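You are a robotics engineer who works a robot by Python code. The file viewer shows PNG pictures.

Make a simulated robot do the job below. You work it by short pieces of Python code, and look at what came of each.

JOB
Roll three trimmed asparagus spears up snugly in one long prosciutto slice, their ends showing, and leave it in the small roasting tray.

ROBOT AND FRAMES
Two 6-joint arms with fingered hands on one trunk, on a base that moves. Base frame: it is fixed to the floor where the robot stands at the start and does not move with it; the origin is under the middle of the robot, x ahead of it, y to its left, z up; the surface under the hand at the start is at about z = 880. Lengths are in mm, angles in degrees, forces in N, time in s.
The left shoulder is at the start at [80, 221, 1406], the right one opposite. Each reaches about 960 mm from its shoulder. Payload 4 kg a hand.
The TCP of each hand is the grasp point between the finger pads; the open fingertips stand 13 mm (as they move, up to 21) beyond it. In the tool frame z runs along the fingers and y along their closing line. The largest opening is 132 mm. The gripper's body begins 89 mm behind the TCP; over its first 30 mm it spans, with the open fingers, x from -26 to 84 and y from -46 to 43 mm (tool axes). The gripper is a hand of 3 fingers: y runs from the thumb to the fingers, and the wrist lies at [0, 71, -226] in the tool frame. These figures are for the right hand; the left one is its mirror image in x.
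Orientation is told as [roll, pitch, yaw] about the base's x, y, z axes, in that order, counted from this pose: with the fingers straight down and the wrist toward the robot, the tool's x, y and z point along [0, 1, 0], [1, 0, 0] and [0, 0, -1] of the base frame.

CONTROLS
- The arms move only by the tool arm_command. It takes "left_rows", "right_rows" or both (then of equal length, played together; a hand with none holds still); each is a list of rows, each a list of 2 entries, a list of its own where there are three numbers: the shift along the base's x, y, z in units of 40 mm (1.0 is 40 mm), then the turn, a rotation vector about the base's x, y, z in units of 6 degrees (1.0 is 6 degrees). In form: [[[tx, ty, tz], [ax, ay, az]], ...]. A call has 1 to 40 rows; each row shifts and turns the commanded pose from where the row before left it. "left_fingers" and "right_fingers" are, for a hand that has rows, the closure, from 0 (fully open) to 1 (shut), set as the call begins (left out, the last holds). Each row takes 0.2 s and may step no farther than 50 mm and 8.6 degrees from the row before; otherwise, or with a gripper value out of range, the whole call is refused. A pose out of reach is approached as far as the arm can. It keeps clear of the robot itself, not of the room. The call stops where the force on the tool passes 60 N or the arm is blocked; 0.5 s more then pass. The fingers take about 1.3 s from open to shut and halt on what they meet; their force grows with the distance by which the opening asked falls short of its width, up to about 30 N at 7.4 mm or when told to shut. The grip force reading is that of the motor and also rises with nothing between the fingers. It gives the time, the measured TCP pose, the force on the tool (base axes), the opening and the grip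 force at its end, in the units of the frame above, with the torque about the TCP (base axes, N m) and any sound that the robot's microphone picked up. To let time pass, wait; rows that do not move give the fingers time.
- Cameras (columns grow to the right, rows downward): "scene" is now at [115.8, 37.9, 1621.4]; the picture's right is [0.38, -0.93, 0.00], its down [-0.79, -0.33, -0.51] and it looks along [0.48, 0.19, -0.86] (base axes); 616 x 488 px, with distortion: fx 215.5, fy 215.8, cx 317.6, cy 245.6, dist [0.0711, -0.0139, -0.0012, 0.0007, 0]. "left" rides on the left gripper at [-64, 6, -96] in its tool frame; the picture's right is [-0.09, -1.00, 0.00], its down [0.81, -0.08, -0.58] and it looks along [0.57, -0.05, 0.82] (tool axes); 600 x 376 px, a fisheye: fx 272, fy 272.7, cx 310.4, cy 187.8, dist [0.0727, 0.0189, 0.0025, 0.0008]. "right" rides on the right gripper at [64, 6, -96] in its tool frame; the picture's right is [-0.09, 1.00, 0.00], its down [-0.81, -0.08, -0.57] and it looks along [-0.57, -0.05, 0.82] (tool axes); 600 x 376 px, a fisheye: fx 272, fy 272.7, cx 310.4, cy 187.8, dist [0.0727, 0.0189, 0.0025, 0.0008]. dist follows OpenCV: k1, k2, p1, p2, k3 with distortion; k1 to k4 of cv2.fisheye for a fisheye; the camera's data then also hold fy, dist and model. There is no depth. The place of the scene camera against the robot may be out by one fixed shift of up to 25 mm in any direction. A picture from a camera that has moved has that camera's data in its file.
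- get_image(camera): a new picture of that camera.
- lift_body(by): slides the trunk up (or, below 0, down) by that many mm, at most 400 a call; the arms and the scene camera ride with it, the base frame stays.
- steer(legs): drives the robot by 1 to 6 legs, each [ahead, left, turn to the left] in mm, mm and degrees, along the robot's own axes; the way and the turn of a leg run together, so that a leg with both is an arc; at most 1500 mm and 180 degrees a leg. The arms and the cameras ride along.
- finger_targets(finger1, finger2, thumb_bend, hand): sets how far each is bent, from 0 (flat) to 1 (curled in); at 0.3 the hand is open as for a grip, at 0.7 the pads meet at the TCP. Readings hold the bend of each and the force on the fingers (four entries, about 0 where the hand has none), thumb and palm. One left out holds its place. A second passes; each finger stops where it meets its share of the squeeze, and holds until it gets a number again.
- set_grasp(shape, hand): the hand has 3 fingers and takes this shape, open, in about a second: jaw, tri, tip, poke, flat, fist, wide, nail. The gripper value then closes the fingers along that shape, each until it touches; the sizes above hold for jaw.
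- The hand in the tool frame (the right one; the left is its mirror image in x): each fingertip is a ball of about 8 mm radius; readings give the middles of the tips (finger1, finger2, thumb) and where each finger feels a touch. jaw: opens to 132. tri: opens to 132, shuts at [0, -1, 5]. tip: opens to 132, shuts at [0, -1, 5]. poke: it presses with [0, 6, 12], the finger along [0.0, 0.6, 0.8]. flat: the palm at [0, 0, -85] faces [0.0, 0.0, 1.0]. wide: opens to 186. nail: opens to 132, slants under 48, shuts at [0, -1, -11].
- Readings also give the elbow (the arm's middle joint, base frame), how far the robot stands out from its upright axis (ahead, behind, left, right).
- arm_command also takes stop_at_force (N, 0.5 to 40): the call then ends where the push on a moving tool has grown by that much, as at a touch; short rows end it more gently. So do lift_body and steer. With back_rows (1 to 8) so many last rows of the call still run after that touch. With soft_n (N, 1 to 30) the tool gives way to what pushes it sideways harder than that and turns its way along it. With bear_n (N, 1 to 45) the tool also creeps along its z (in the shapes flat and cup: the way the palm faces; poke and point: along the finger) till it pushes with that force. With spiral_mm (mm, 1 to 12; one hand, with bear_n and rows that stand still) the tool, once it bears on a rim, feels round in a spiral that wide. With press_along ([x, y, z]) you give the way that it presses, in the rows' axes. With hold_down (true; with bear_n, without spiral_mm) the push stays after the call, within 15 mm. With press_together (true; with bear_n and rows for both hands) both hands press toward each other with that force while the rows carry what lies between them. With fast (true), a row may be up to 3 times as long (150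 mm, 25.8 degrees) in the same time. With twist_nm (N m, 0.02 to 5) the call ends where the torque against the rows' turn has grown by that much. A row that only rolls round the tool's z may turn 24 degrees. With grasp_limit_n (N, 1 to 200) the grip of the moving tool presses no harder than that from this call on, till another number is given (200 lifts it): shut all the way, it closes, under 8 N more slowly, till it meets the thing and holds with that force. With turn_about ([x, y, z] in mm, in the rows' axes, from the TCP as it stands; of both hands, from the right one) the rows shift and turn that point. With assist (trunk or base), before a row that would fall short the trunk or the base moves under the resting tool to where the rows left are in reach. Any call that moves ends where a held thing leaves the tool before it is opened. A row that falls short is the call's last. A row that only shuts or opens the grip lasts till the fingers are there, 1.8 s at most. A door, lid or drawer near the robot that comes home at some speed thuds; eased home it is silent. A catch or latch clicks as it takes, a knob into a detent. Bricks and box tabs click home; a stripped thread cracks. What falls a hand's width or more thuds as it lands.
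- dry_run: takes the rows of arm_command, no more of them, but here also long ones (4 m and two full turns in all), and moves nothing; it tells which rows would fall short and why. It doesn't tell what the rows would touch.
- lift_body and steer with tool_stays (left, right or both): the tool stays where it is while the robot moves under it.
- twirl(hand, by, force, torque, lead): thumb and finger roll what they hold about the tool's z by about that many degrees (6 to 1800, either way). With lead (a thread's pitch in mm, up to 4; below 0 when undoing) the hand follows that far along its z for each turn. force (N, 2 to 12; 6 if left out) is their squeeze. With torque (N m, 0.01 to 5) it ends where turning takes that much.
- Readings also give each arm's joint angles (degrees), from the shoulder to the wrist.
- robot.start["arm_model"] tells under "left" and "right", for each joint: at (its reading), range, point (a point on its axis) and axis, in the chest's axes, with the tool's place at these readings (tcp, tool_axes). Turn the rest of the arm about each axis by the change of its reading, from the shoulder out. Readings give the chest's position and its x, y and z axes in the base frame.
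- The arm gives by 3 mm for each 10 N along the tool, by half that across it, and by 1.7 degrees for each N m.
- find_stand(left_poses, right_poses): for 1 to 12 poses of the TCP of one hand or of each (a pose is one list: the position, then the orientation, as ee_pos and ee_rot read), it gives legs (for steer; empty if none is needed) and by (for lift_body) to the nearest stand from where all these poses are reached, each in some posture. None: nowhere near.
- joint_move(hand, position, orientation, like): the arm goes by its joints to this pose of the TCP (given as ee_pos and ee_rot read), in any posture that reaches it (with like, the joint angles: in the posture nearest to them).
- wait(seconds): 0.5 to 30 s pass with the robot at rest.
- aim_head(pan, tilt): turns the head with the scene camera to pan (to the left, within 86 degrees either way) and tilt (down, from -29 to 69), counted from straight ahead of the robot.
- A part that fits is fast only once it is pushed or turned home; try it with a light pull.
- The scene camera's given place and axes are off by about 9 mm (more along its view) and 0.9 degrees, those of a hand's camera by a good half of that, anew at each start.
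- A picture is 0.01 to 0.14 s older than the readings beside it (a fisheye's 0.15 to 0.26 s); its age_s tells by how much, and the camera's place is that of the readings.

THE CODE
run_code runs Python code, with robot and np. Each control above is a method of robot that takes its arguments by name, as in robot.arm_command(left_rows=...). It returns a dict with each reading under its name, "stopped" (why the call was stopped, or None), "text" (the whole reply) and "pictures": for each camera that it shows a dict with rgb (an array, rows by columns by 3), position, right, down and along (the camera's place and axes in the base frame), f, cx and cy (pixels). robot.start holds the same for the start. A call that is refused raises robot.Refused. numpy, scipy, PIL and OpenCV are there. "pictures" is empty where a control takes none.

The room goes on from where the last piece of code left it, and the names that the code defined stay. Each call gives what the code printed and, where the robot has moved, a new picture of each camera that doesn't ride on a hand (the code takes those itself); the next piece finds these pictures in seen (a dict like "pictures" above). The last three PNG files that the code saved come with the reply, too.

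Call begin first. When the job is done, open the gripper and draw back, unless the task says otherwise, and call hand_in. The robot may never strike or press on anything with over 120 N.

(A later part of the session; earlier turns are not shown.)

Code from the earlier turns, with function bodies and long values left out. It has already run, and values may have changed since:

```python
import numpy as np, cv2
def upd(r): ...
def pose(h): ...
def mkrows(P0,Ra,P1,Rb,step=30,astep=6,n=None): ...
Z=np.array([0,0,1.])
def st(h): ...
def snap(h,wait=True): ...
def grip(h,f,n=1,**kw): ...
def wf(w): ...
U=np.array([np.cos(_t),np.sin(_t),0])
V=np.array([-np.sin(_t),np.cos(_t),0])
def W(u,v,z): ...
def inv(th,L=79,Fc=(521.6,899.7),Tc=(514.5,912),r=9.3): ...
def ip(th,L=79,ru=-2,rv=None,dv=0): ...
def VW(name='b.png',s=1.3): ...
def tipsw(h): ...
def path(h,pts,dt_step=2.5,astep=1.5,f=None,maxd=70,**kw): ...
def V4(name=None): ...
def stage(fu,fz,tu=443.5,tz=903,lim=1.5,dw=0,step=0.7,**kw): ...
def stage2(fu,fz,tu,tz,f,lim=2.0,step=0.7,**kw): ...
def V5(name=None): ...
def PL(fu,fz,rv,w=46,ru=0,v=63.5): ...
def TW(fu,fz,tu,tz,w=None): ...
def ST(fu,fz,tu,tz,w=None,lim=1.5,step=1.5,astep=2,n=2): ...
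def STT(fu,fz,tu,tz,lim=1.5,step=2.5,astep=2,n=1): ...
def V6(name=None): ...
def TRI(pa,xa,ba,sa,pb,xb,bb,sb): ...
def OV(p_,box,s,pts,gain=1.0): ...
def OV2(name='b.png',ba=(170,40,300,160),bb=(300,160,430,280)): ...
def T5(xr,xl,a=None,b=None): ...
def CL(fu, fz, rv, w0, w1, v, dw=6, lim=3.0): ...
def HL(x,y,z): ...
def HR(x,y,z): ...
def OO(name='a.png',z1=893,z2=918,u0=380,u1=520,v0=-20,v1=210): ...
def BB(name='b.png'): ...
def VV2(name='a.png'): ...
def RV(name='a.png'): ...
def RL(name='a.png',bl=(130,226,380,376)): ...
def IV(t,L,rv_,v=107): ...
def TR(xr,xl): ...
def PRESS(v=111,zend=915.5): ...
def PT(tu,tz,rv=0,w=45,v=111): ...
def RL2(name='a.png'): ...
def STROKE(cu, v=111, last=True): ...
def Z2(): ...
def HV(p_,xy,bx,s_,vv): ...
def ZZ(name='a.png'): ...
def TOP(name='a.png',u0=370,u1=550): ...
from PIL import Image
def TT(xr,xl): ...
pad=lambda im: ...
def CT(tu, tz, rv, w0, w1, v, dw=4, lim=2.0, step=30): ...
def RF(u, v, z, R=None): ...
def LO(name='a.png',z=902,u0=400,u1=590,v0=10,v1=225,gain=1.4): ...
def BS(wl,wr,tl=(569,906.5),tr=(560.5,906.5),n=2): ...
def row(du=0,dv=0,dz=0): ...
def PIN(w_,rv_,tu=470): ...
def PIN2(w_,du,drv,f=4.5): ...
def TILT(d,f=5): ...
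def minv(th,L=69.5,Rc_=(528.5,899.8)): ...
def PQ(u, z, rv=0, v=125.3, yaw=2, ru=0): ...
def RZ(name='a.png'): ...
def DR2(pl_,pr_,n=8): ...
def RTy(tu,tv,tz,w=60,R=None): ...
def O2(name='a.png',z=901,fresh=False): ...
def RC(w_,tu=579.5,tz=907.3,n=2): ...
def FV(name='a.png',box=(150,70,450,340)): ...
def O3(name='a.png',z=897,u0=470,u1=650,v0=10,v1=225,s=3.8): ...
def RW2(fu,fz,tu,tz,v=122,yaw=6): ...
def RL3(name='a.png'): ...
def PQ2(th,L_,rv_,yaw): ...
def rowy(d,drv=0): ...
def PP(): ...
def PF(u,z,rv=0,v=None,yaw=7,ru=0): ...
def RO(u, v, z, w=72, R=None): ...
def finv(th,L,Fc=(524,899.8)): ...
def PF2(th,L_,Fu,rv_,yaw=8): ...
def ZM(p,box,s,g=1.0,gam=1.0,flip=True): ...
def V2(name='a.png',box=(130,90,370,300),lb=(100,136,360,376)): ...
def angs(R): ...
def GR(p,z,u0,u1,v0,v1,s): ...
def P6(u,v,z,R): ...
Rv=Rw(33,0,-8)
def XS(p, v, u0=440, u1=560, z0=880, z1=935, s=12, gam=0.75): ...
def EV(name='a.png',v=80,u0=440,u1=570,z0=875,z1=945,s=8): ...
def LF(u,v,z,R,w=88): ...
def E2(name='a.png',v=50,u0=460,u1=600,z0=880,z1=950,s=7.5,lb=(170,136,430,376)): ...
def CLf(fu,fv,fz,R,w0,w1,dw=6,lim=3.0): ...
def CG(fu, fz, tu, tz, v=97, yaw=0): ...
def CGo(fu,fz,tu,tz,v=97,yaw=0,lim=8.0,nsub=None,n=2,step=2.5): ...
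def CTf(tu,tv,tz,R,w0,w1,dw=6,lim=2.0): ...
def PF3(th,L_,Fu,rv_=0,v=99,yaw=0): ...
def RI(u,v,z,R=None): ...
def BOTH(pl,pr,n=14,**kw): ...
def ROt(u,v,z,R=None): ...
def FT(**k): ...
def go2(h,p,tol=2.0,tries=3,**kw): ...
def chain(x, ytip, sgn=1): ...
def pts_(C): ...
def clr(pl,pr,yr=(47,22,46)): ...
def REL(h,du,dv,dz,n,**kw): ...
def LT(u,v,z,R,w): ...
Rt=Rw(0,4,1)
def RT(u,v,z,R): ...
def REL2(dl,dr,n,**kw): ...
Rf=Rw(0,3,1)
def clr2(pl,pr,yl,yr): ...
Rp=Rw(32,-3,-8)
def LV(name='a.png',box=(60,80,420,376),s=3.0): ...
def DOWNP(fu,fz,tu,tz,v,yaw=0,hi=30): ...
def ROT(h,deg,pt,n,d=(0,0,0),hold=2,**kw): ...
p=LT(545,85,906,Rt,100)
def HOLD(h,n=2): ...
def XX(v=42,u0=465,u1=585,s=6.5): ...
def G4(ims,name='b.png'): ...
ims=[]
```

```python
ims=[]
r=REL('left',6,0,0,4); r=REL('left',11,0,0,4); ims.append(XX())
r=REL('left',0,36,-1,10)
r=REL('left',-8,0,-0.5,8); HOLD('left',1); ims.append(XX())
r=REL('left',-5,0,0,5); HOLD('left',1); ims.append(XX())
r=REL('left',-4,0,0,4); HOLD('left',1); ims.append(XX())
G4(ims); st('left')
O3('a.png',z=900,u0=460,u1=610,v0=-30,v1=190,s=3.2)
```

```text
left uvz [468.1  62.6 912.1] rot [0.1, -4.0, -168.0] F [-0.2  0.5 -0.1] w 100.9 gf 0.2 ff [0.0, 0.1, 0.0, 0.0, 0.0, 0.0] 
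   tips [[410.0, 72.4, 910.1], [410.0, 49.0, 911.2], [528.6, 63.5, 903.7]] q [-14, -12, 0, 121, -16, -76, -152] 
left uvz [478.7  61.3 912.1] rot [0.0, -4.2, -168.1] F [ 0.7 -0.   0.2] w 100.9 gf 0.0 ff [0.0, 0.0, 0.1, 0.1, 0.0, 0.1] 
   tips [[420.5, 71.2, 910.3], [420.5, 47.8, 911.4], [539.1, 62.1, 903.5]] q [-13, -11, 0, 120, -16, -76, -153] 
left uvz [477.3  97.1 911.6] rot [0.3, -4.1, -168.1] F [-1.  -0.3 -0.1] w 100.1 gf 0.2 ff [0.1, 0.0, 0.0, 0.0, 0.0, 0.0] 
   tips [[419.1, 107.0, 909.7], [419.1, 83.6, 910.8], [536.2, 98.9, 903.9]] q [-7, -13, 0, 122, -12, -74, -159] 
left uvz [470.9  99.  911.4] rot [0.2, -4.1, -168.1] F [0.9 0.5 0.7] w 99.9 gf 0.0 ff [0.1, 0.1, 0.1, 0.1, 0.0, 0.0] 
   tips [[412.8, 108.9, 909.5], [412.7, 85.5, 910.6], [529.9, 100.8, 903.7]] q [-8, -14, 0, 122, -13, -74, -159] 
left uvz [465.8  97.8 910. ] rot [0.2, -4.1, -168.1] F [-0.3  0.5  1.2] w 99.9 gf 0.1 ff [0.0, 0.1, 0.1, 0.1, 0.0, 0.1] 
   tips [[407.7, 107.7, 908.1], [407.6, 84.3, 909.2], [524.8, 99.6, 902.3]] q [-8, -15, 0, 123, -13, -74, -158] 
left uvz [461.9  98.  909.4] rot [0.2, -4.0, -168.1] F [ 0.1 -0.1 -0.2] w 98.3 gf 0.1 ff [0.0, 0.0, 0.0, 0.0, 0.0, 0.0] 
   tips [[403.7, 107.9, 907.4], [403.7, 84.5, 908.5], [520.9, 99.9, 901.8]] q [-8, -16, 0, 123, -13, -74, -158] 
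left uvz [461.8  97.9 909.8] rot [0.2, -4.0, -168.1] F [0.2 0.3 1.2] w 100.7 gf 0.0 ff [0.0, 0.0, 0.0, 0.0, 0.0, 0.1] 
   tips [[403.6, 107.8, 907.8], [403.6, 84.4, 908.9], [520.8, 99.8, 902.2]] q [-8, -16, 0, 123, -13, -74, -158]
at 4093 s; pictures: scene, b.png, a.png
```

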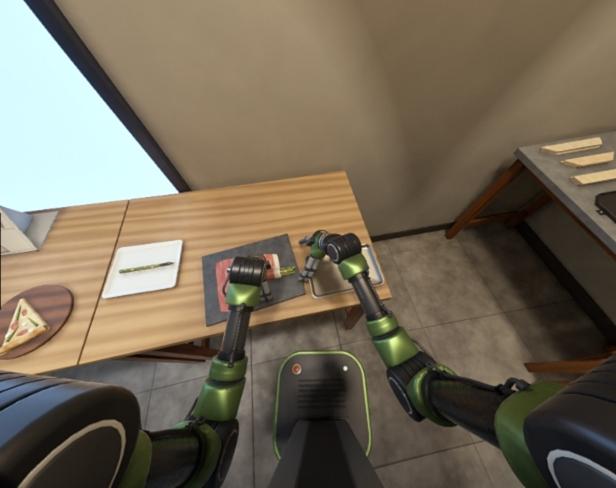

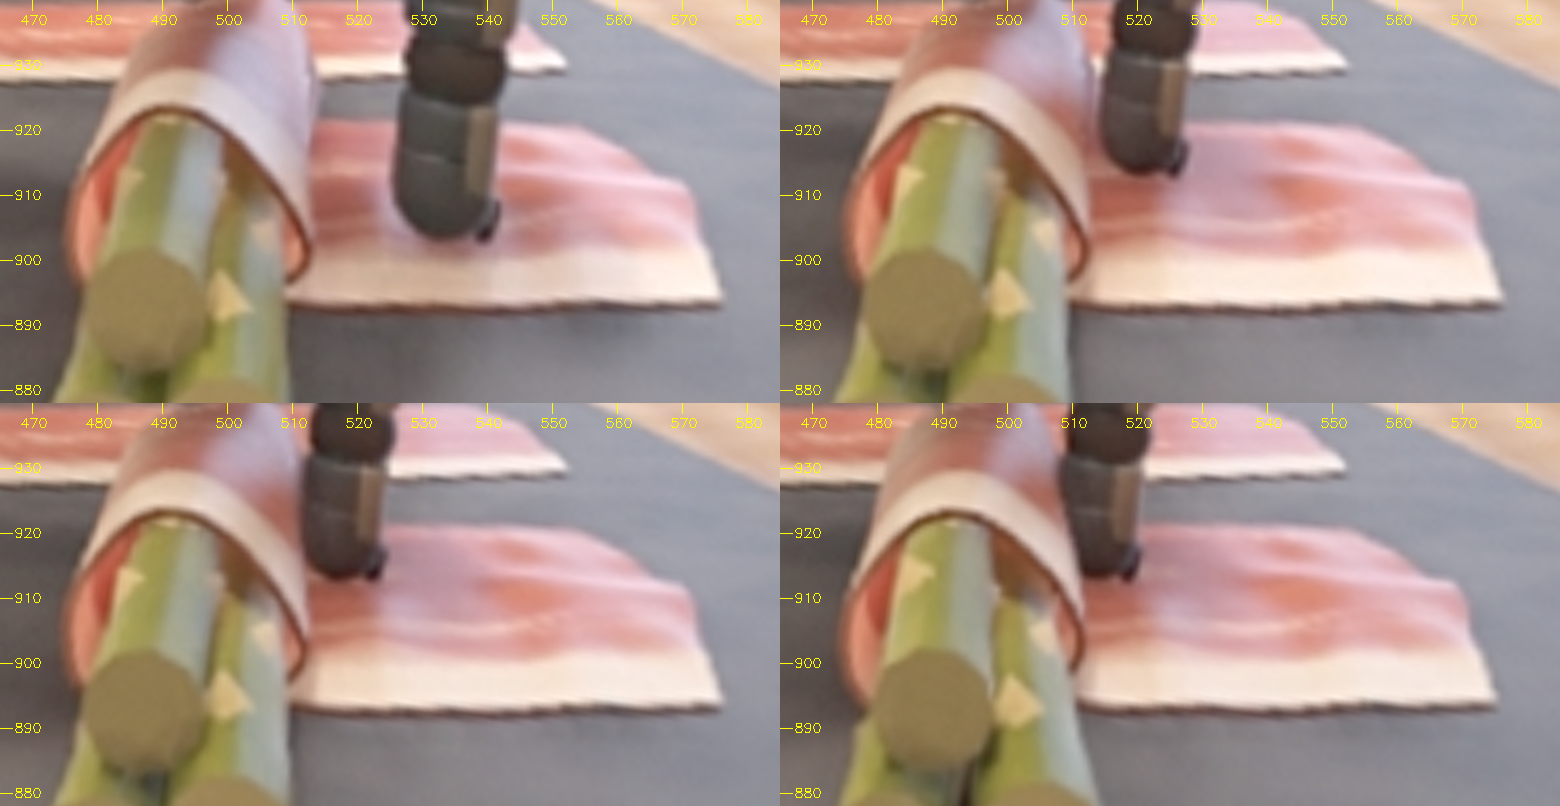

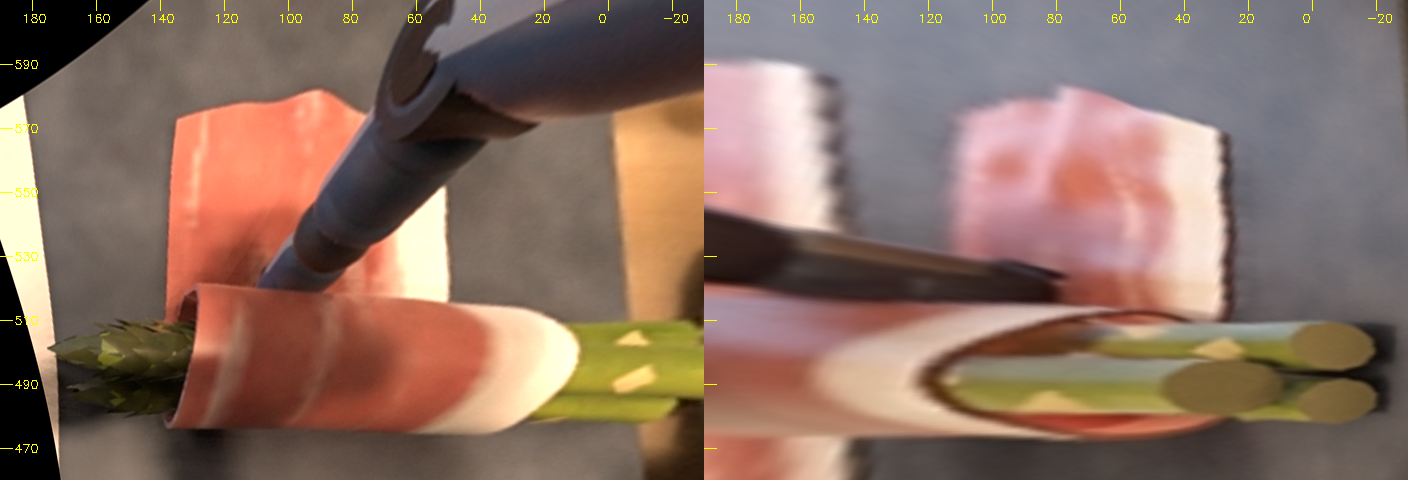

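```python
r=path('right',[(545,-47,965,Rv),(605,-30,965,Rp),(655,10,960,Rp),ROt(600,60,935,Rp),ROt(590,88,920,Rp),ROt(566,95,910,Rp)],dt_step=7,astep=3)
st('left')
b=snap('left',False); Image.fromarray(b['rgb']).resize((1200,752)).save('a.png')
```

```text
right uvz [640.3  91.1 926.2] rot [-32.2, 3.0, -177.6] F [0.2 0.2 0.1] w 134.1 gf 0.0 ff [0.0, 0.0, 0.1, 0.0, 0.0, 0.0] 
   tips [[566.3, 94.2, 910.9], [569.4, 114.6, 924.3], [714.4, 83.0, 926.8]] q [-37, 25, 0, 71, -2, -43, -136] 
left uvz [461.8  98.2 909.5] rot [0.3, -4.0, -168.1] F [-0.8 -1.1  1. ] w 100.0 gf 0.0 ff [0.0, 0.0, 0.0, 0.1, 0.1, 0.0] 
   tips [[403.7, 108.1, 907.5], [403.6, 84.7, 908.6], [520.8, 100.1, 901.9]] q [-8, -16, 0, 123, -13, -74, -158]
at 4102 s; pictures: scene, a.png
```

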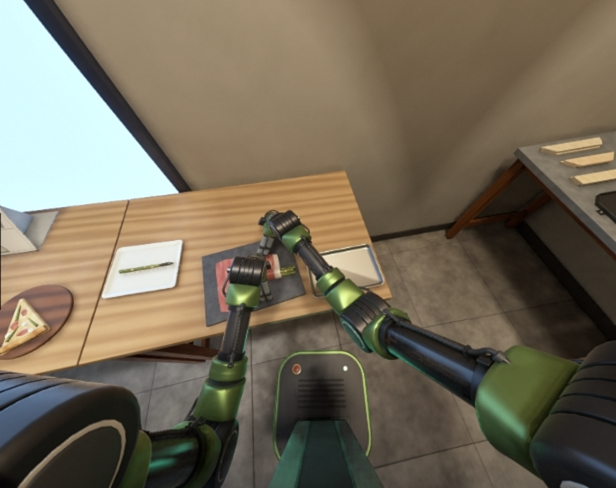

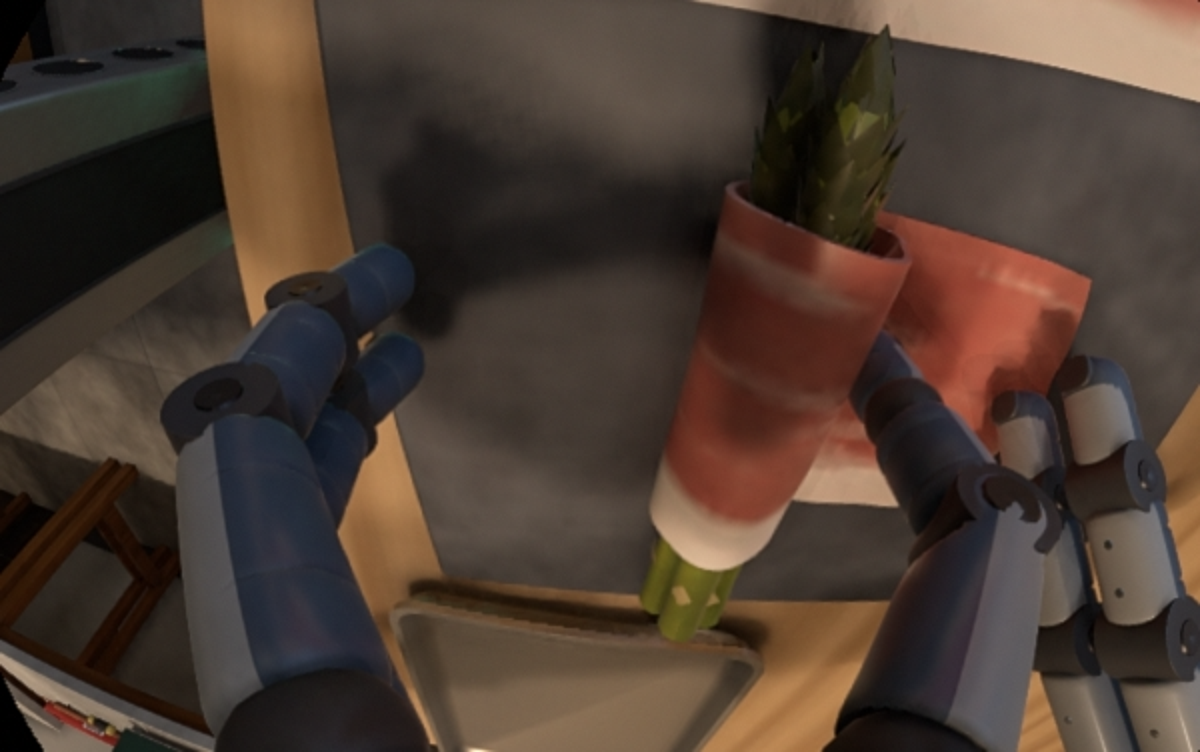

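```python
r=REL('right',0,0,-8,6)
r=REL('right',0,0,-5,5,stop_at_force=2.5); HOLD('right',2); st('right'); st('left')
def YY(): return XS(snap('left',False),136,462,542,880,945,8,gam=0.6)
ims=[YY()]
for d in (-4,-4):
    r=REL2((d,0,0),(0,0,0),4); ims.append(YY())
G4(ims)
O3('a.png',z=900,u0=450,u1=600,v0=-30,v1=190,s=3.2)
```

```text
right uvz [639.6  92.4 917.7] rot [-32.2, 3.0, -177.6] F [-0.8 -0.5 -0.3] w 134.1 gf 0.0 ff [0.1, 0.0, 0.0, 0.0, 0.0, 0.0] 
   tips [[565.7, 95.6, 902.4], [568.7, 115.9, 915.8], [713.7, 84.4, 918.3]] q [-37, 25, 0, 69, -2, -42, -136] 
right uvz [640.   93.9 915.3] rot [-32.2, 2.8, -177.7] F [0.9 0.  1.4] w 134.4 gf 0.0 ff [0.1, 0.0, 0.0, 0.0, 0.1, 0.0] 
   tips [[566.0, 97.2, 900.2], [569.2, 117.5, 913.7], [714.1, 85.7, 915.6]] q [-37, 25, 0, 69, -2, -42, -135] STOP stopped in row 5 (right hand): the force on the tool changed by as much as was asked; the commanded pose now lies on the row's line, as far along as the tool got
stopped in row 5 (right hand): the force on the tool changed by as much as was asked; the commanded pose now lies on the row's line, as far along as the tool got
right uvz [639.9  93.9 915.3] rot [-32.2, 2.9, -177.7] F [ 0.4 -0.6  0.2] w 134.4 gf 0.1 ff [0.0, 0.0, 0.0, 0.0, 0.0, 0.1] 
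   tips [[565.9, 97.2, 900.1], [569.1, 117.5, 913.6], [714.0, 85.7, 915.8]] q [-37, 25, 0, 69, -2, -42, -135] 
left uvz [461.5  98.  911.8] rot [0.3, -4.0, -168.1] F [ 0.3 -0.4  1. ] w 101.0 gf 0.0 ff [0.1, 0.0, 0.0, 0.1, 0.0, 0.1] 
   tips [[403.3, 107.9, 909.8], [403.3, 84.4, 910.9], [519.9, 98.9, 903.6]] q [-8, -16, 0, 124, -13, -74, -158] 
left uvz [457.3  99.1 911.1] rot [0.3, -4.0, -168.1] F [0.9 0.5 0.5] w 100.1 gf 0.0 ff [0.0, 0.0, 0.0, 0.1, 0.1, 0.0] 
   tips [[399.2, 108.9, 909.1], [399.1, 85.5, 910.2], [515.8, 100.0, 902.9]] q [-8, -16, 0, 124, -14, -74, -158] 
right uvz [640.   94.  915.3] rot [-32.3, 2.9, -177.7] F [0.2 1.1 1. ] w 134.4 gf 0.0 ff [0.0, 0.0, 0.1, 0.1, 0.0, 0.0] 
   tips [[566.0, 97.3, 900.1], [569.2, 117.6, 913.6], [714.1, 85.8, 915.8]] q [-37, 25, 0, 69, -2, -42, -135] 
left uvz [452.3  98.7 910.6] rot [0.3, -4.1, -168.1] F [2.  0.  0.9] w 100.2 gf 0.0 ff [0.1, 0.1, 0.1, 0.0, 0.0, 0.0] 
   tips [[394.2, 108.5, 908.7], [394.2, 85.1, 909.8], [510.8, 99.6, 902.3]] q [-9, -17, 0, 124, -14, -74, -157] 
right uvz [640.   93.9 915.3] rot [-32.3, 2.9, -177.7] F [-0.2 -0.3  1. ] w 134.4 gf 0.0 ff [0.1, 0.0, 0.0, 0.0, 0.0, 0.1] 
   tips [[566.0, 97.2, 900.1], [569.2, 117.5, 913.6], [714.1, 85.7, 915.8]] q [-37, 25, 0, 69, -2, -42, -135]
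at 4109 s; pictures: scene, b.png, a.png
```

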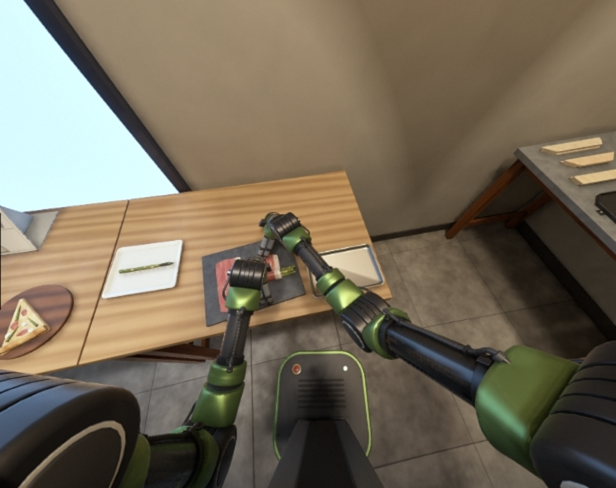

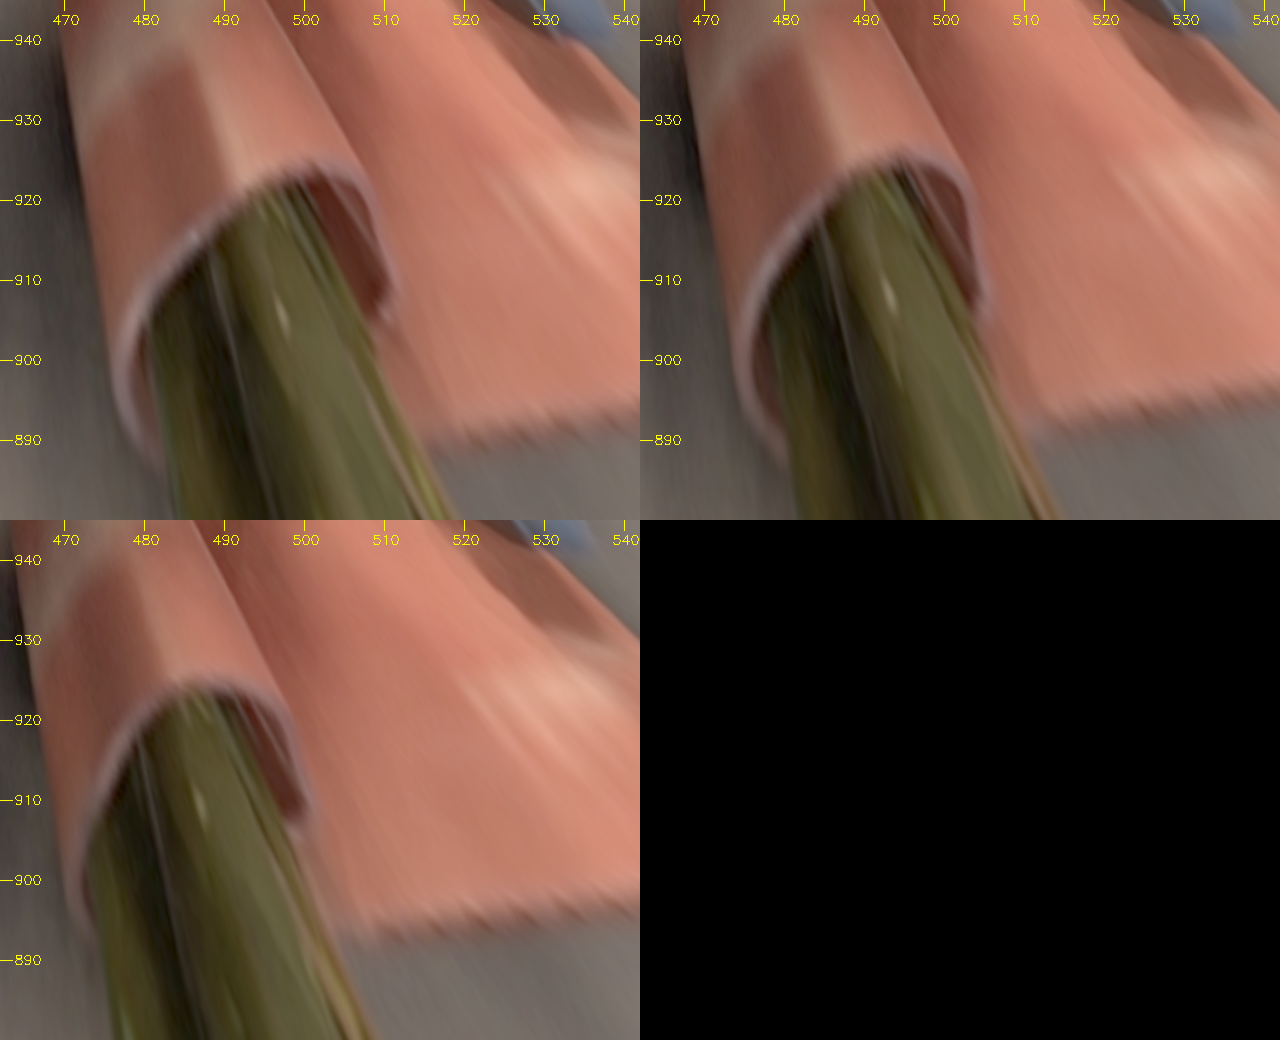

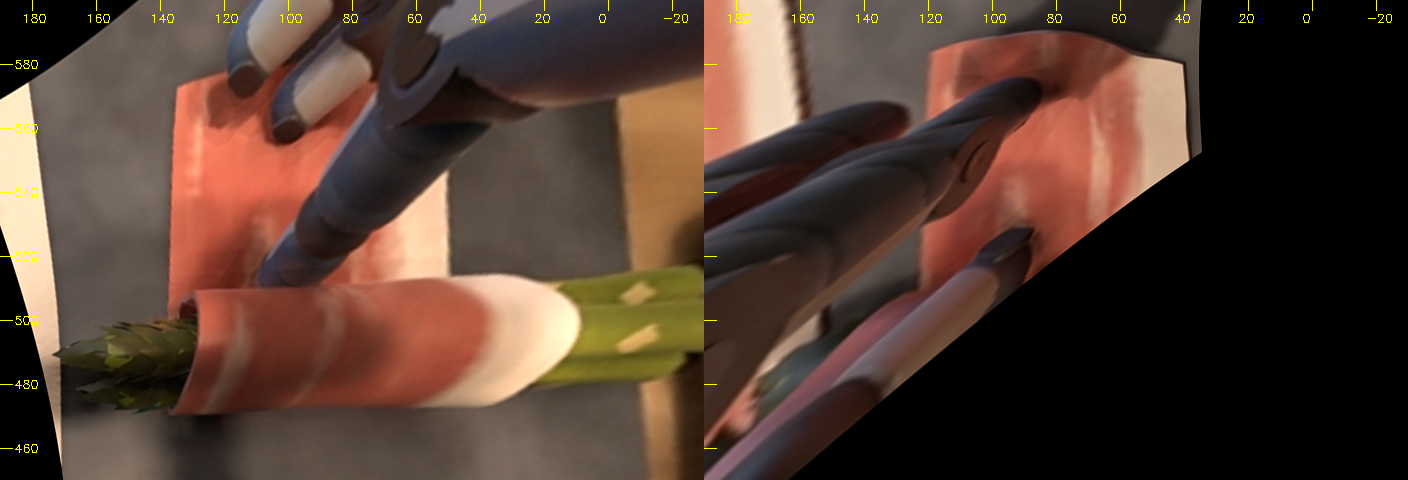

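```python
r=REL2((6,0,0),(0,0,0),5); ims=[YY()]
r=REL2((9,0,0),(0,0,0),4); ims.append(YY()); G4(ims)
O3('a.png',z=900,u0=450,u1=600,v0=-30,v1=190,s=3.2)
```

```text
left uvz [458.   99.  911.1] rot [0.3, -4.0, -168.1] F [-0.   0.5  1.1] w 99.3 gf 0.1 ff [0.0, 0.1, 0.0, 0.1, 0.0, 0.1] 
   tips [[399.9, 108.9, 909.1], [399.8, 85.5, 910.2], [514.6, 101.0, 902.9]] q [-8, -16, 0, 124, -14, -74, -158] 
right uvz [639.9  93.9 915.4] rot [-32.3, 2.9, -177.7] F [-0.3  0.4  0.8] w 134.4 gf 0.0 ff [0.0, 0.0, 0.1, 0.0, 0.0, 0.1] 
   tips [[565.9, 97.2, 900.2], [569.1, 117.5, 913.7], [714.0, 85.7, 915.9]] q [-37, 25, 0, 69, -2, -42, -136] 
left uvz [469.4  99.3 910.5] rot [0.3, -4.1, -168.1] F [ 0.4 -0.3  0.1] w 100.5 gf 0.1 ff [0.0, 0.0, 0.0, 0.1, 0.0, 0.0] 
   tips [[411.3, 109.1, 908.6], [411.2, 85.7, 909.7], [529.1, 101.1, 901.8]] q [-8, -15, 0, 123, -13, -74, -158] 
right uvz [640.   93.9 915.3] rot [-32.3, 2.9, -177.7] F [0.9 1.  1.4] w 134.4 gf 0.2 ff [0.1, 0.0, 0.0, 0.1, 0.0, 0.0] 
   tips [[566.0, 97.2, 900.1], [569.2, 117.5, 913.6], [714.1, 85.7, 915.8]] q [-37, 25, 0, 69, -2, -42, -135]
at 4112 s; pictures: scene, b.png, a.png
```

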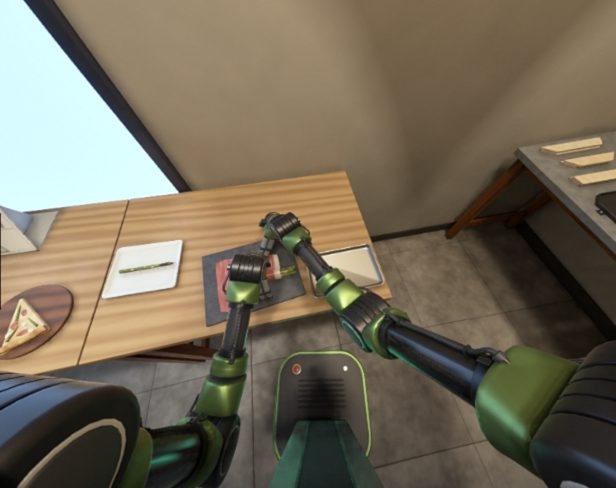

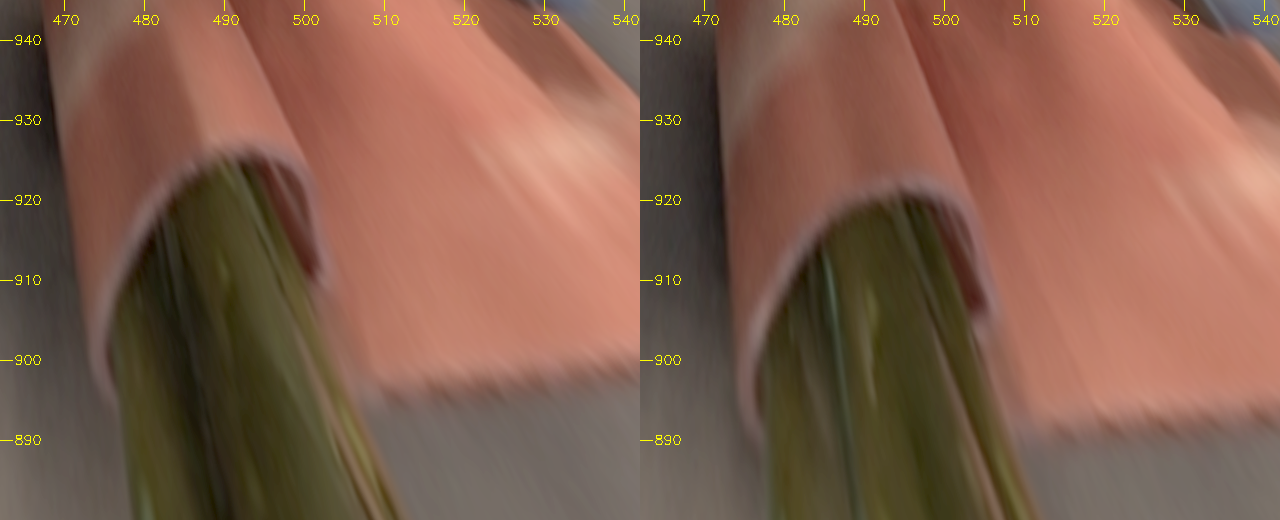

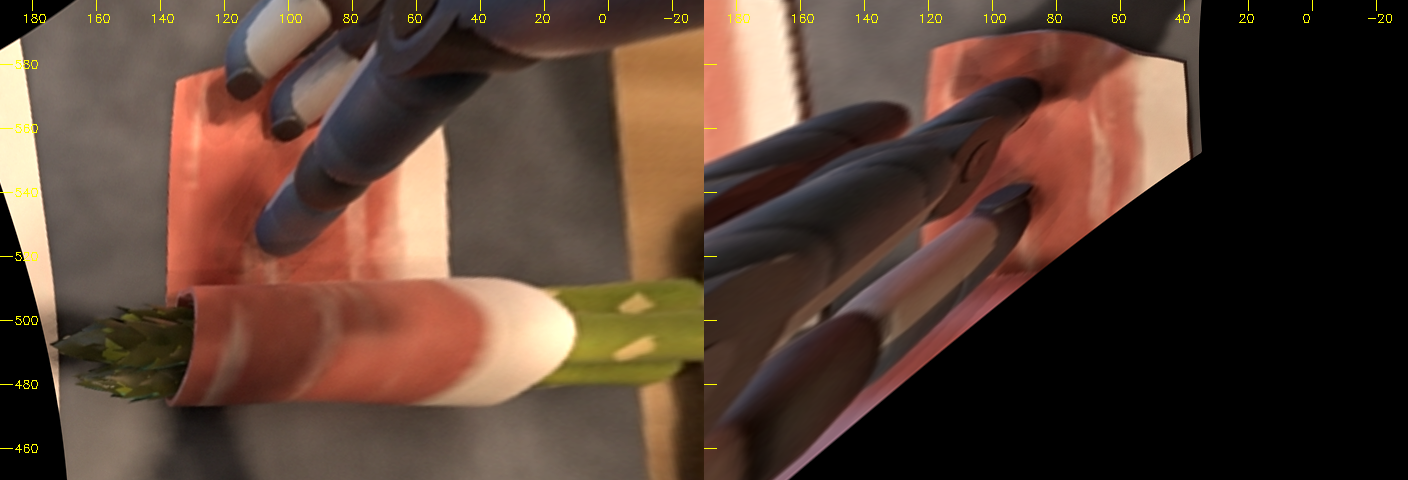

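```python
r=REL2((-1,-31,0.5),(0,0,0),10)
r=REL2((-8,0,0),(0,0,0),7)
r=REL2((-5,0,0),(0,0,0),5)
O3('b.png',z=900,u0=450,u1=600,v0=-30,v1=190,s=3.2)
r=REL2((-3,0,0),(0,0,0),3)
O3('a.png',z=900,u0=450,u1=600,v0=-30,v1=190,s=3.2)
```

```text
left uvz [468.6  67.5 912.4] rot [0.2, -4.1, -168.1] F [-0.3  0.2 -0.5] w 99.6 gf 0.1 ff [0.0, 0.0, 0.0, 0.0, 0.0, 0.1] 
   tips [[410.5, 77.3, 910.5], [410.4, 53.9, 911.6], [527.5, 68.7, 904.0]] q [-14, -13, 0, 121, -16, -76, -153] 
right uvz [640.   93.9 915.4] rot [-32.3, 2.9, -177.6] F [0.2 0.7 0.8] w 134.4 gf 0.2 ff [0.0, 0.1, 0.1, 0.0, 0.0, 0.1] 
   tips [[566.0, 97.1, 900.2], [569.1, 117.4, 913.7], [714.1, 85.8, 915.9]] q [-37, 25, 0, 69, -2, -42, -135] 
left uvz [460.5  65.9 912. ] rot [0.3, -4.1, -168.1] F [ 0.3 -0.5 -0.1] w 99.6 gf 0.0 ff [0.1, 0.1, 0.0, 0.1, 0.0, 0.0] 
   tips [[402.4, 75.8, 910.1], [402.3, 52.4, 911.2], [520.5, 67.3, 903.9]] q [-14, -14, 0, 122, -17, -76, -152] 
right uvz [640.   93.9 915.3] rot [-32.3, 2.9, -177.6] F [0.4 0.5 1.1] w 134.4 gf 0.1 ff [0.1, 0.0, 0.0, 0.1, 0.0, 0.1] 
   tips [[566.0, 97.1, 900.1], [569.1, 117.4, 913.6], [714.1, 85.8, 915.8]] q [-37, 25, 0, 69, -2, -42, -136] 
left uvz [455.5  66.8 911.3] rot [0.3, -4.0, -168.1] F [0.9 0.3 0.9] w 100.7 gf 0.1 ff [0.0, 0.0, 0.0, 0.0, 0.1, 0.0] 
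   tips [[397.3, 76.6, 909.3], [397.3, 53.2, 910.4], [514.1, 67.7, 902.7]] q [-15, -14, 0, 122, -17, -76, -152] 
right uvz [640.   93.9 915.3] rot [-32.3, 2.9, -177.6] F [ 0.7 -0.   0.8] w 134.4 gf 0.1 ff [0.0, 0.0, 0.0, 0.0, 0.0, 0.0] 
   tips [[566.0, 97.1, 900.1], [569.1, 117.4, 913.6], [714.1, 85.8, 915.8]] q [-37, 25, 0, 69, -2, -42, -136] 
left uvz [450.7  65.9 910.6] rot [0.3, -4.0, -168.1] F [ 0.2 -0.   0.1] w 101.0 gf 0.1 ff [0.1, 0.0, 0.0, 0.1, 0.0, 0.0] 
   tips [[392.6, 75.8, 908.6], [392.6, 52.4, 909.7], [510.1, 66.9, 902.5]] q [-15, -15, 0, 123, -17, -76, -151] 
right uvz [640.   93.9 915.3] rot [-32.3, 2.9, -177.6] F [-0.3  1.4  0.5] w 134.5 gf 0.0 ff [0.1, 0.0, 0.0, 0.0, 0.0, 0.1] 
   tips [[566.0, 97.1, 900.1], [569.1, 117.4, 913.6], [714.1, 85.8, 915.8]] q [-37, 25, 0, 69, -2, -42, -136]
at 4121 s; pictures: scene, b.png, a.png
```

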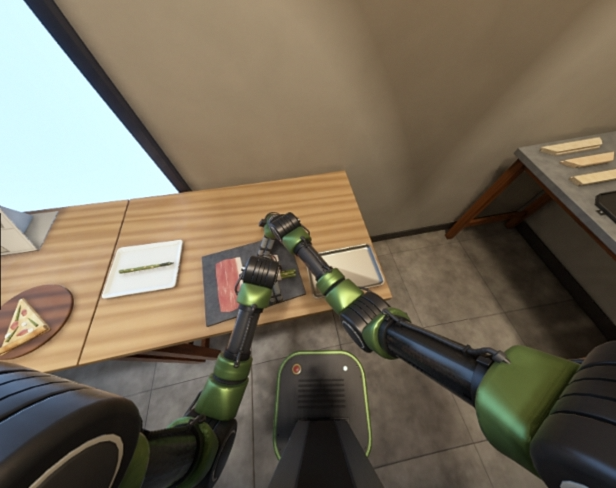

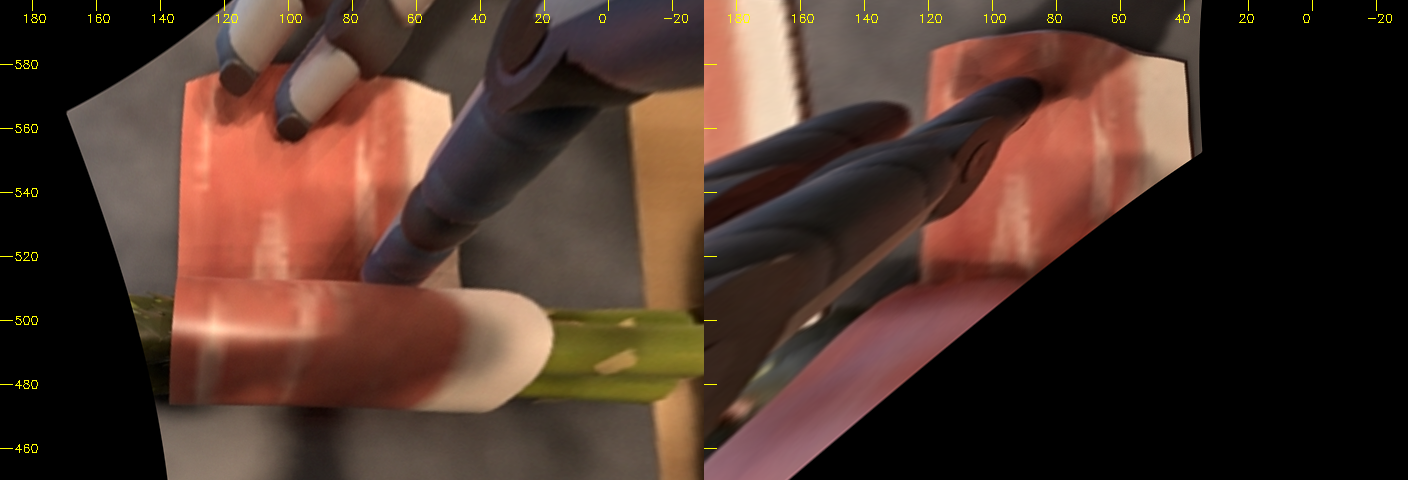

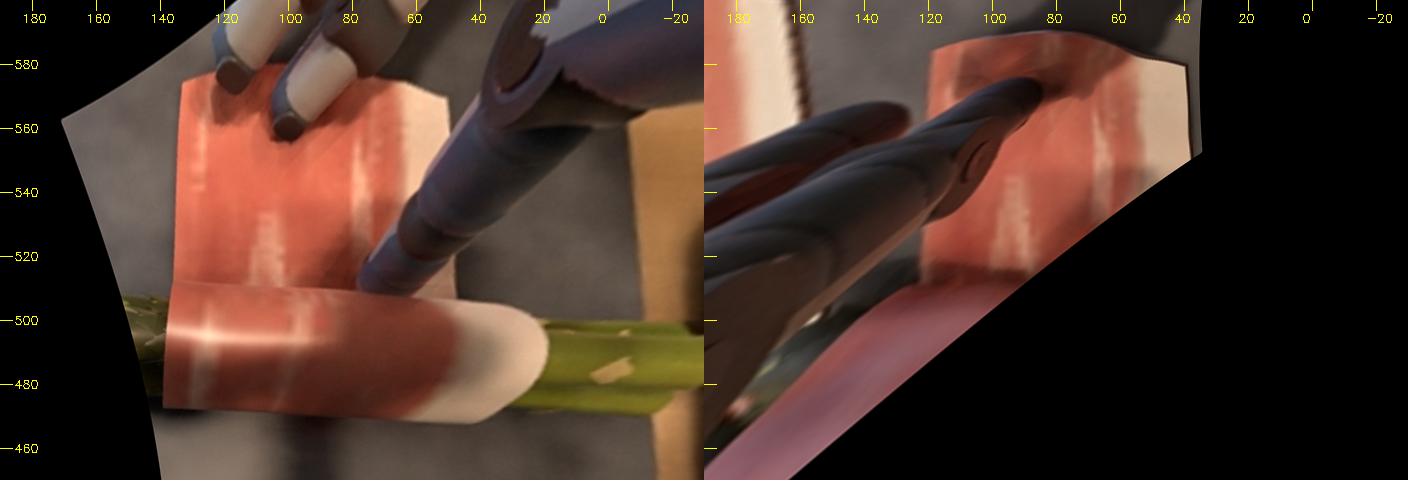

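```python
r=REL2((6,0,0),(0,0,0),5); r=REL2((8,0,1),(0,0,0),4)
r=REL2((0,0,0),(0,0,10),5)
r=path('right',[ROt(590,80,925,Rp),(660,30,960,Rp),(610,-25,965,Rp),(550,-47,965,Rv),(500,-47,945,Rv),(495,-47,932,Rv)],dt_step=7,astep=3); HOLD('right',2)
E2('a.png',v=42,u0=450,u1=590)
```

```text
left uvz [456.7  66.3 911.6] rot [0.3, -4.1, -168.1] F [ 0.  -0.5  0.2] w 100.0 gf 0.0 ff [0.0, 0.0, 0.0, 0.0, 0.1, 0.0] 
   tips [[398.6, 76.2, 909.7], [398.5, 52.8, 910.8], [515.2, 67.2, 904.1]] q [-15, -14, 0, 122, -17, -76, -152] 
right uvz [639.9  93.8 915.4] rot [-32.3, 2.9, -177.6] F [0.2 0.7 0.6] w 134.5 gf 0.0 ff [0.0, 0.1, 0.0, 0.1, 0.0, 0.1] 
   tips [[565.9, 97.0, 900.2], [569.0, 117.3, 913.7], [714.0, 85.7, 915.9]] q [-37, 25, 0, 69, -2, -42, -136] 
left uvz [464.3  67.3 911.7] rot [0.2, -4.2, -168.1] F [ 0.1  0.3 -0.6] w 100.7 gf 0.1 ff [0.0, 0.1, 0.0, 0.0, 0.0, 0.0] 
   tips [[406.2, 77.1, 909.9], [406.1, 53.7, 911.0], [524.7, 68.6, 902.8]] q [-14, -13, 0, 121, -16, -76, -153] 
right uvz [640.   93.9 915.3] rot [-32.3, 2.9, -177.6] F [0.2 0.2 1.9] w 134.5 gf 0.1 ff [0.0, 0.0, 0.0, 0.0, 0.0, 0.0] 
   tips [[566.0, 97.1, 900.1], [569.1, 117.4, 913.6], [714.1, 85.8, 915.8]] q [-37, 25, 0, 69, -2, -42, -136] 
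left uvz [464.3  67.1 911.8] rot [0.2, -4.1, -168.0] F [ 0.5  0.4 -0.6] w 100.7 gf 0.0 ff [0.0, 0.0, 0.0, 0.1, 0.0, 0.1] 
   tips [[406.1, 76.8, 909.9], [406.1, 53.4, 911.0], [524.7, 68.5, 903.0]] q [-14, -13, 0, 122, -16, -76, -153] 
right uvz [641.4  91.4 926.7] rot [-32.2, 3.0, -177.7] F [ 1.   0.  -0.7] w 134.3 gf 0.1 ff [0.0, 0.1, 0.0, 0.0, 0.0, 0.0] 
   tips [[567.4, 94.7, 911.4], [570.5, 115.0, 924.8], [715.4, 83.2, 927.3]] q [-37, 25, 0, 71, -2, -43, -136] 
Traceback (most recent call last):
  File "code601", line 3, in <module>
    r=path('right',[ROt(590,80,925,Rp),(660,30,960,Rp),(610,-25,965,Rp),(550,-47,965,Rv),(500,-47,945,Rv),(495,-47,932,Rv)],dt_step=7,astep=3); HOLD('right',2)
  File "code201", line 9, in path
    d=np.linalg.norm(np.array(p[:3])-c); assert d<=maxd,('segment too long',d); c=np.array(p[:3])
                                                ^^^^^^^
AssertionError: ('segment too long', np.float64(74.4983221287567))
at 4125 s; pictures: scene
```

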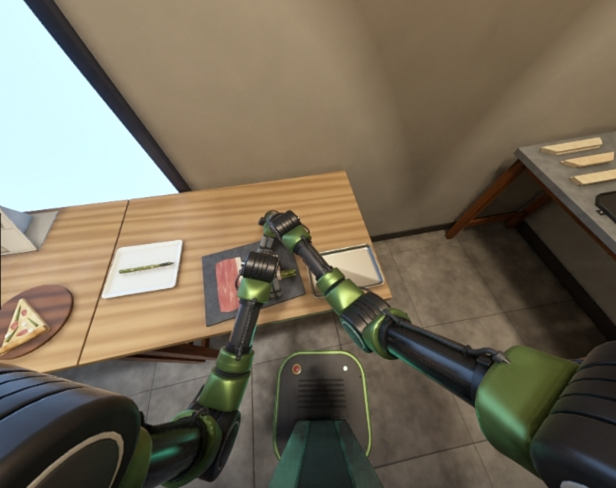

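```python
r=path('right',[ROt(590,80,925,Rp),(660,30,960,Rp),(640,-20,965,Rp),(595,-47,965,Rv),(550,-47,965,Rv),(500,-47,955,Rv),(497,-47,933,Rv)],dt_step=7,astep=3); HOLD('right',2)
E2('a.png',v=42,u0=450,u1=590)
```

```text
right uvz [496.4 -45.4 931.7] rot [-32.8, 0.2, -177.5] F [-0.3 -0.6  0.1] w 134.3 gf 0.0 ff [0.0, 0.0, 0.0, 0.0, 0.0, 0.1] 
   tips [[421.8, -42.1, 919.9], [425.5, -22.0, 933.6], [570.5, -53.3, 928.7]] q [-25, -2, 0, 108, 11, -56, -149]
at 4136 s; pictures: scene, a.png
```

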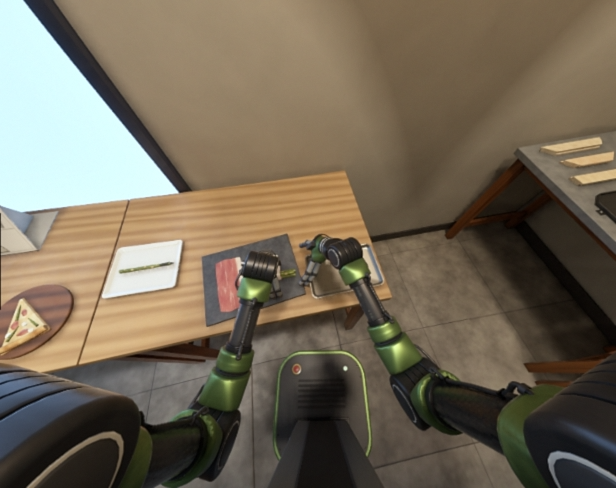

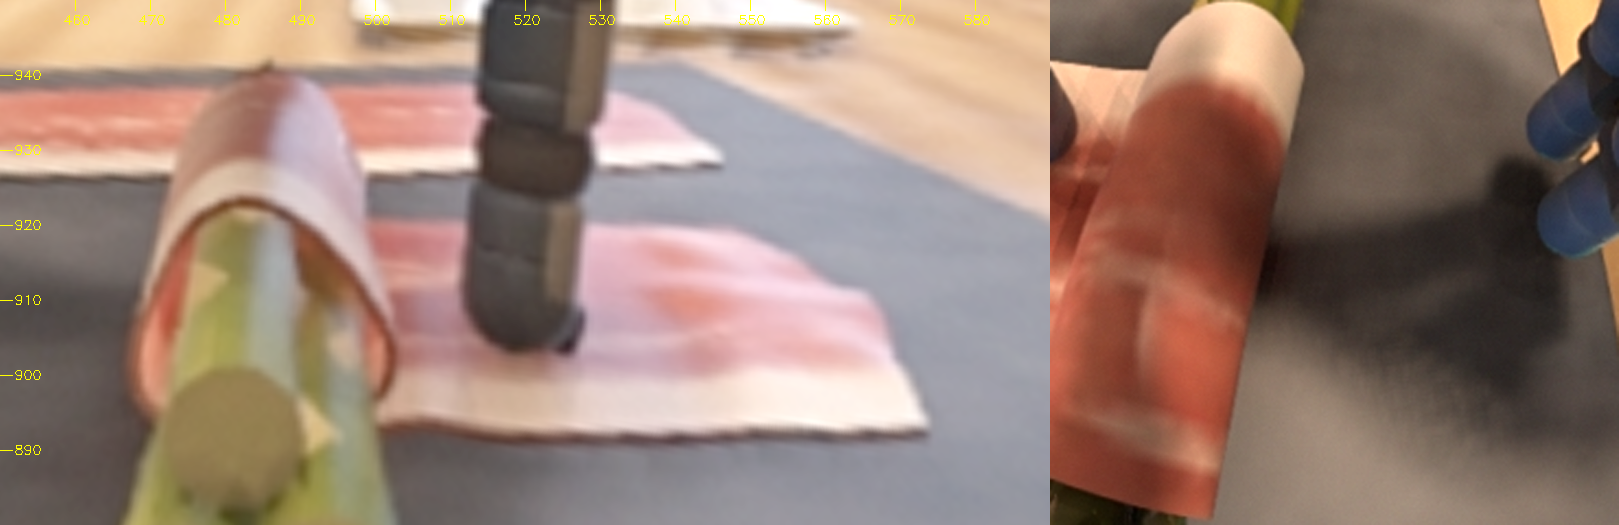

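```python
r=REL('left',4,0,38,10)
r=upd(robot.arm_command(left_rows=[[[0,0,0],[0,0,0]]]*2,left_fingers=0.0,grasp_limit_n=200))
r=path('left',[LF(430,80,942,Rf,131),LF(460,80,932,Rf,131)],dt_step=5,astep=2)
r=path('left',[LF(464,80,920,Rf,131)],dt_step=2,astep=2); HOLD('left',2); st('left')
E2('a.png',v=42,u0=450,u1=590)
```

```text
left uvz [469.6  66.2 949.7] rot [0.1, -4.1, -168.0] F [-0.2  0.   0.4] w 100.7 gf 0.0 ff [0.0, 0.0, 0.1, 0.1, 0.1, 0.1] 
   tips [[411.5, 76.0, 947.8], [411.4, 52.5, 948.9], [530.0, 67.7, 940.9]] q [-14, -11, 0, 126, -16, -83, -155] 
left uvz [533.7  81.7 934.3] rot [0.1, -2.9, -168.8] F [-1.  -0.1  0.3] w 132.1 gf 0.0 ff [0.0, 0.1, 0.0, 0.0, 0.0, 0.0] 
   tips [[459.4, 92.1, 932.2], [458.6, 68.5, 931.7], [608.5, 82.4, 926.5]] q [-7, -4, 0, 116, -12, -77, -161] 
left uvz [538.2  81.8 919.9] rot [0.1, -2.9, -168.2] F [-0.8  0.2 -1.2] w 132.1 gf 0.1 ff [0.0, 0.0, 0.0, 0.0, 0.0, 0.0] 
   tips [[463.8, 91.5, 917.8], [463.3, 67.9, 917.3], [613.0, 83.3, 912.1]] q [-7, -4, 0, 114, -13, -75, -160] 
left uvz [538.1  81.9 919.9] rot [0.1, -2.9, -168.2] F [ 0.4  0.  -0.3] w 132.1 gf 0.1 ff [0.1, 0.0, 0.1, 0.1, 0.0, 0.0] 
   tips [[463.7, 91.6, 917.8], [463.2, 67.9, 917.3], [612.9, 83.4, 912.1]] q [-7, -4, 0, 114, -13, -75, -160]
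at 4146 s; pictures: scene, a.png
```

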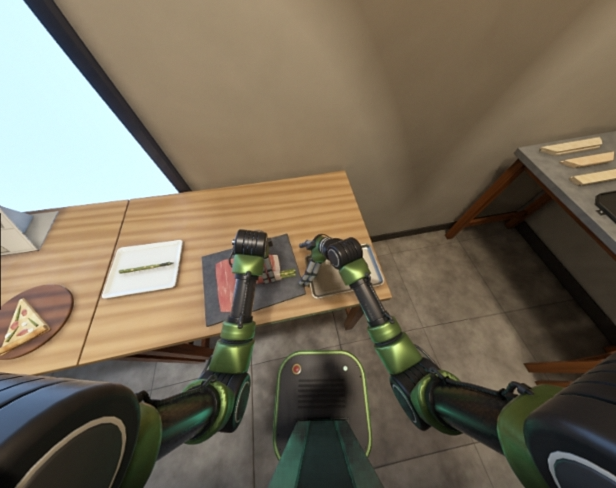

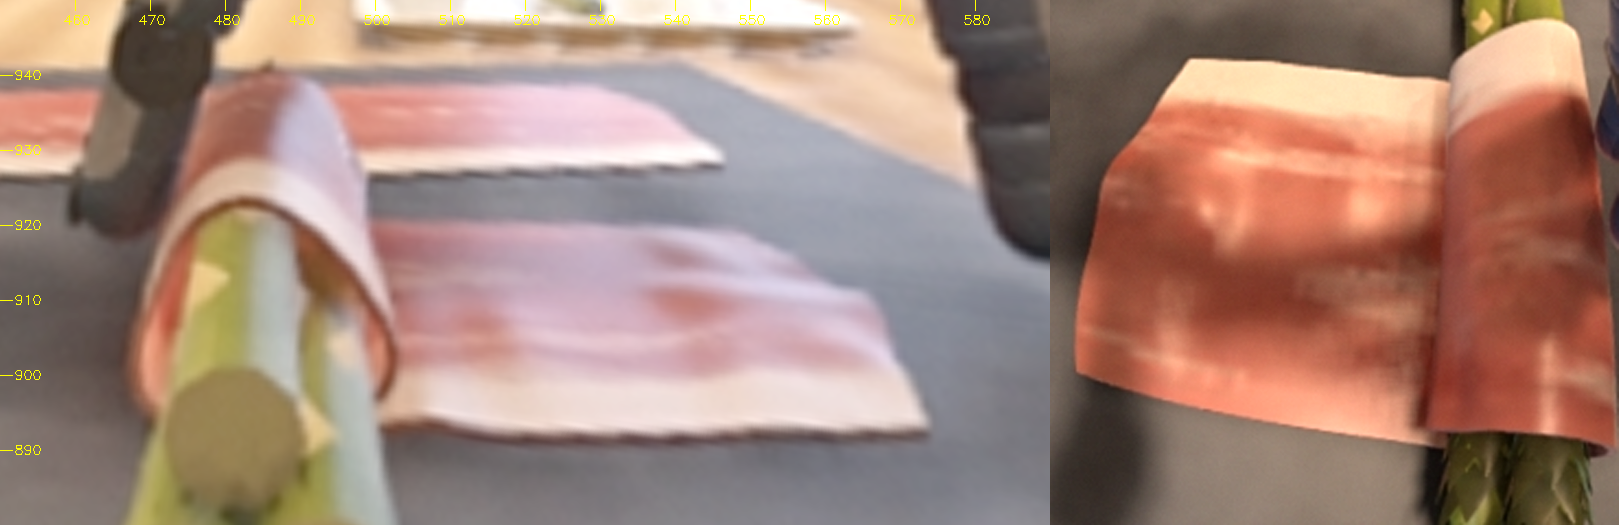

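```python
def GOF(u,z,v=None,step=1.3,h='left'):
    c=tipsw('left')[:2].mean(0); d=np.array([u-c[0],0 if v is None else v-c[1],z-c[2]]); n=max(2,int(np.ceil(np.linalg.norm(d)/step)))
    dd=(d[0]*U+d[1]*V+d[2]*Z)/n/40
    r=upd(robot.arm_command(left_rows=([[[float(x) for x in dd],[0,0,0]]]*n)[:38]+[[[0,0,0],[0,0,0]]]*2))
    print('F',np.round(tipsw('left')[:2].mean(0),1),r['left_ft_force'],r['left_finger forces'][:2],r['stopped'])
ims=[]
for u,z in [(470,919.5),(476,923),(482,925.5),(488,927)]:
    GOF(u,z); ims.append(XX(u0=450,u1=570))
G4(ims)
```

```text
F [472.3  78.4 920.9] [-0.8, 0.2, 0.4] [0.1, 0.0] None
F [474.8  79.4 923.4] [-0.2, -0.2, 0.2] [0.1, 0.1] None
F [482.   78.2 924.2] [0.3, -0.4, 0.3] [0.1, 0.0] None
F [488.8  78.7 929.1] [-0.2, 0.4, 0.1] [0.0, 0.0] None
at 4156 s; pictures: scene, b.png
```

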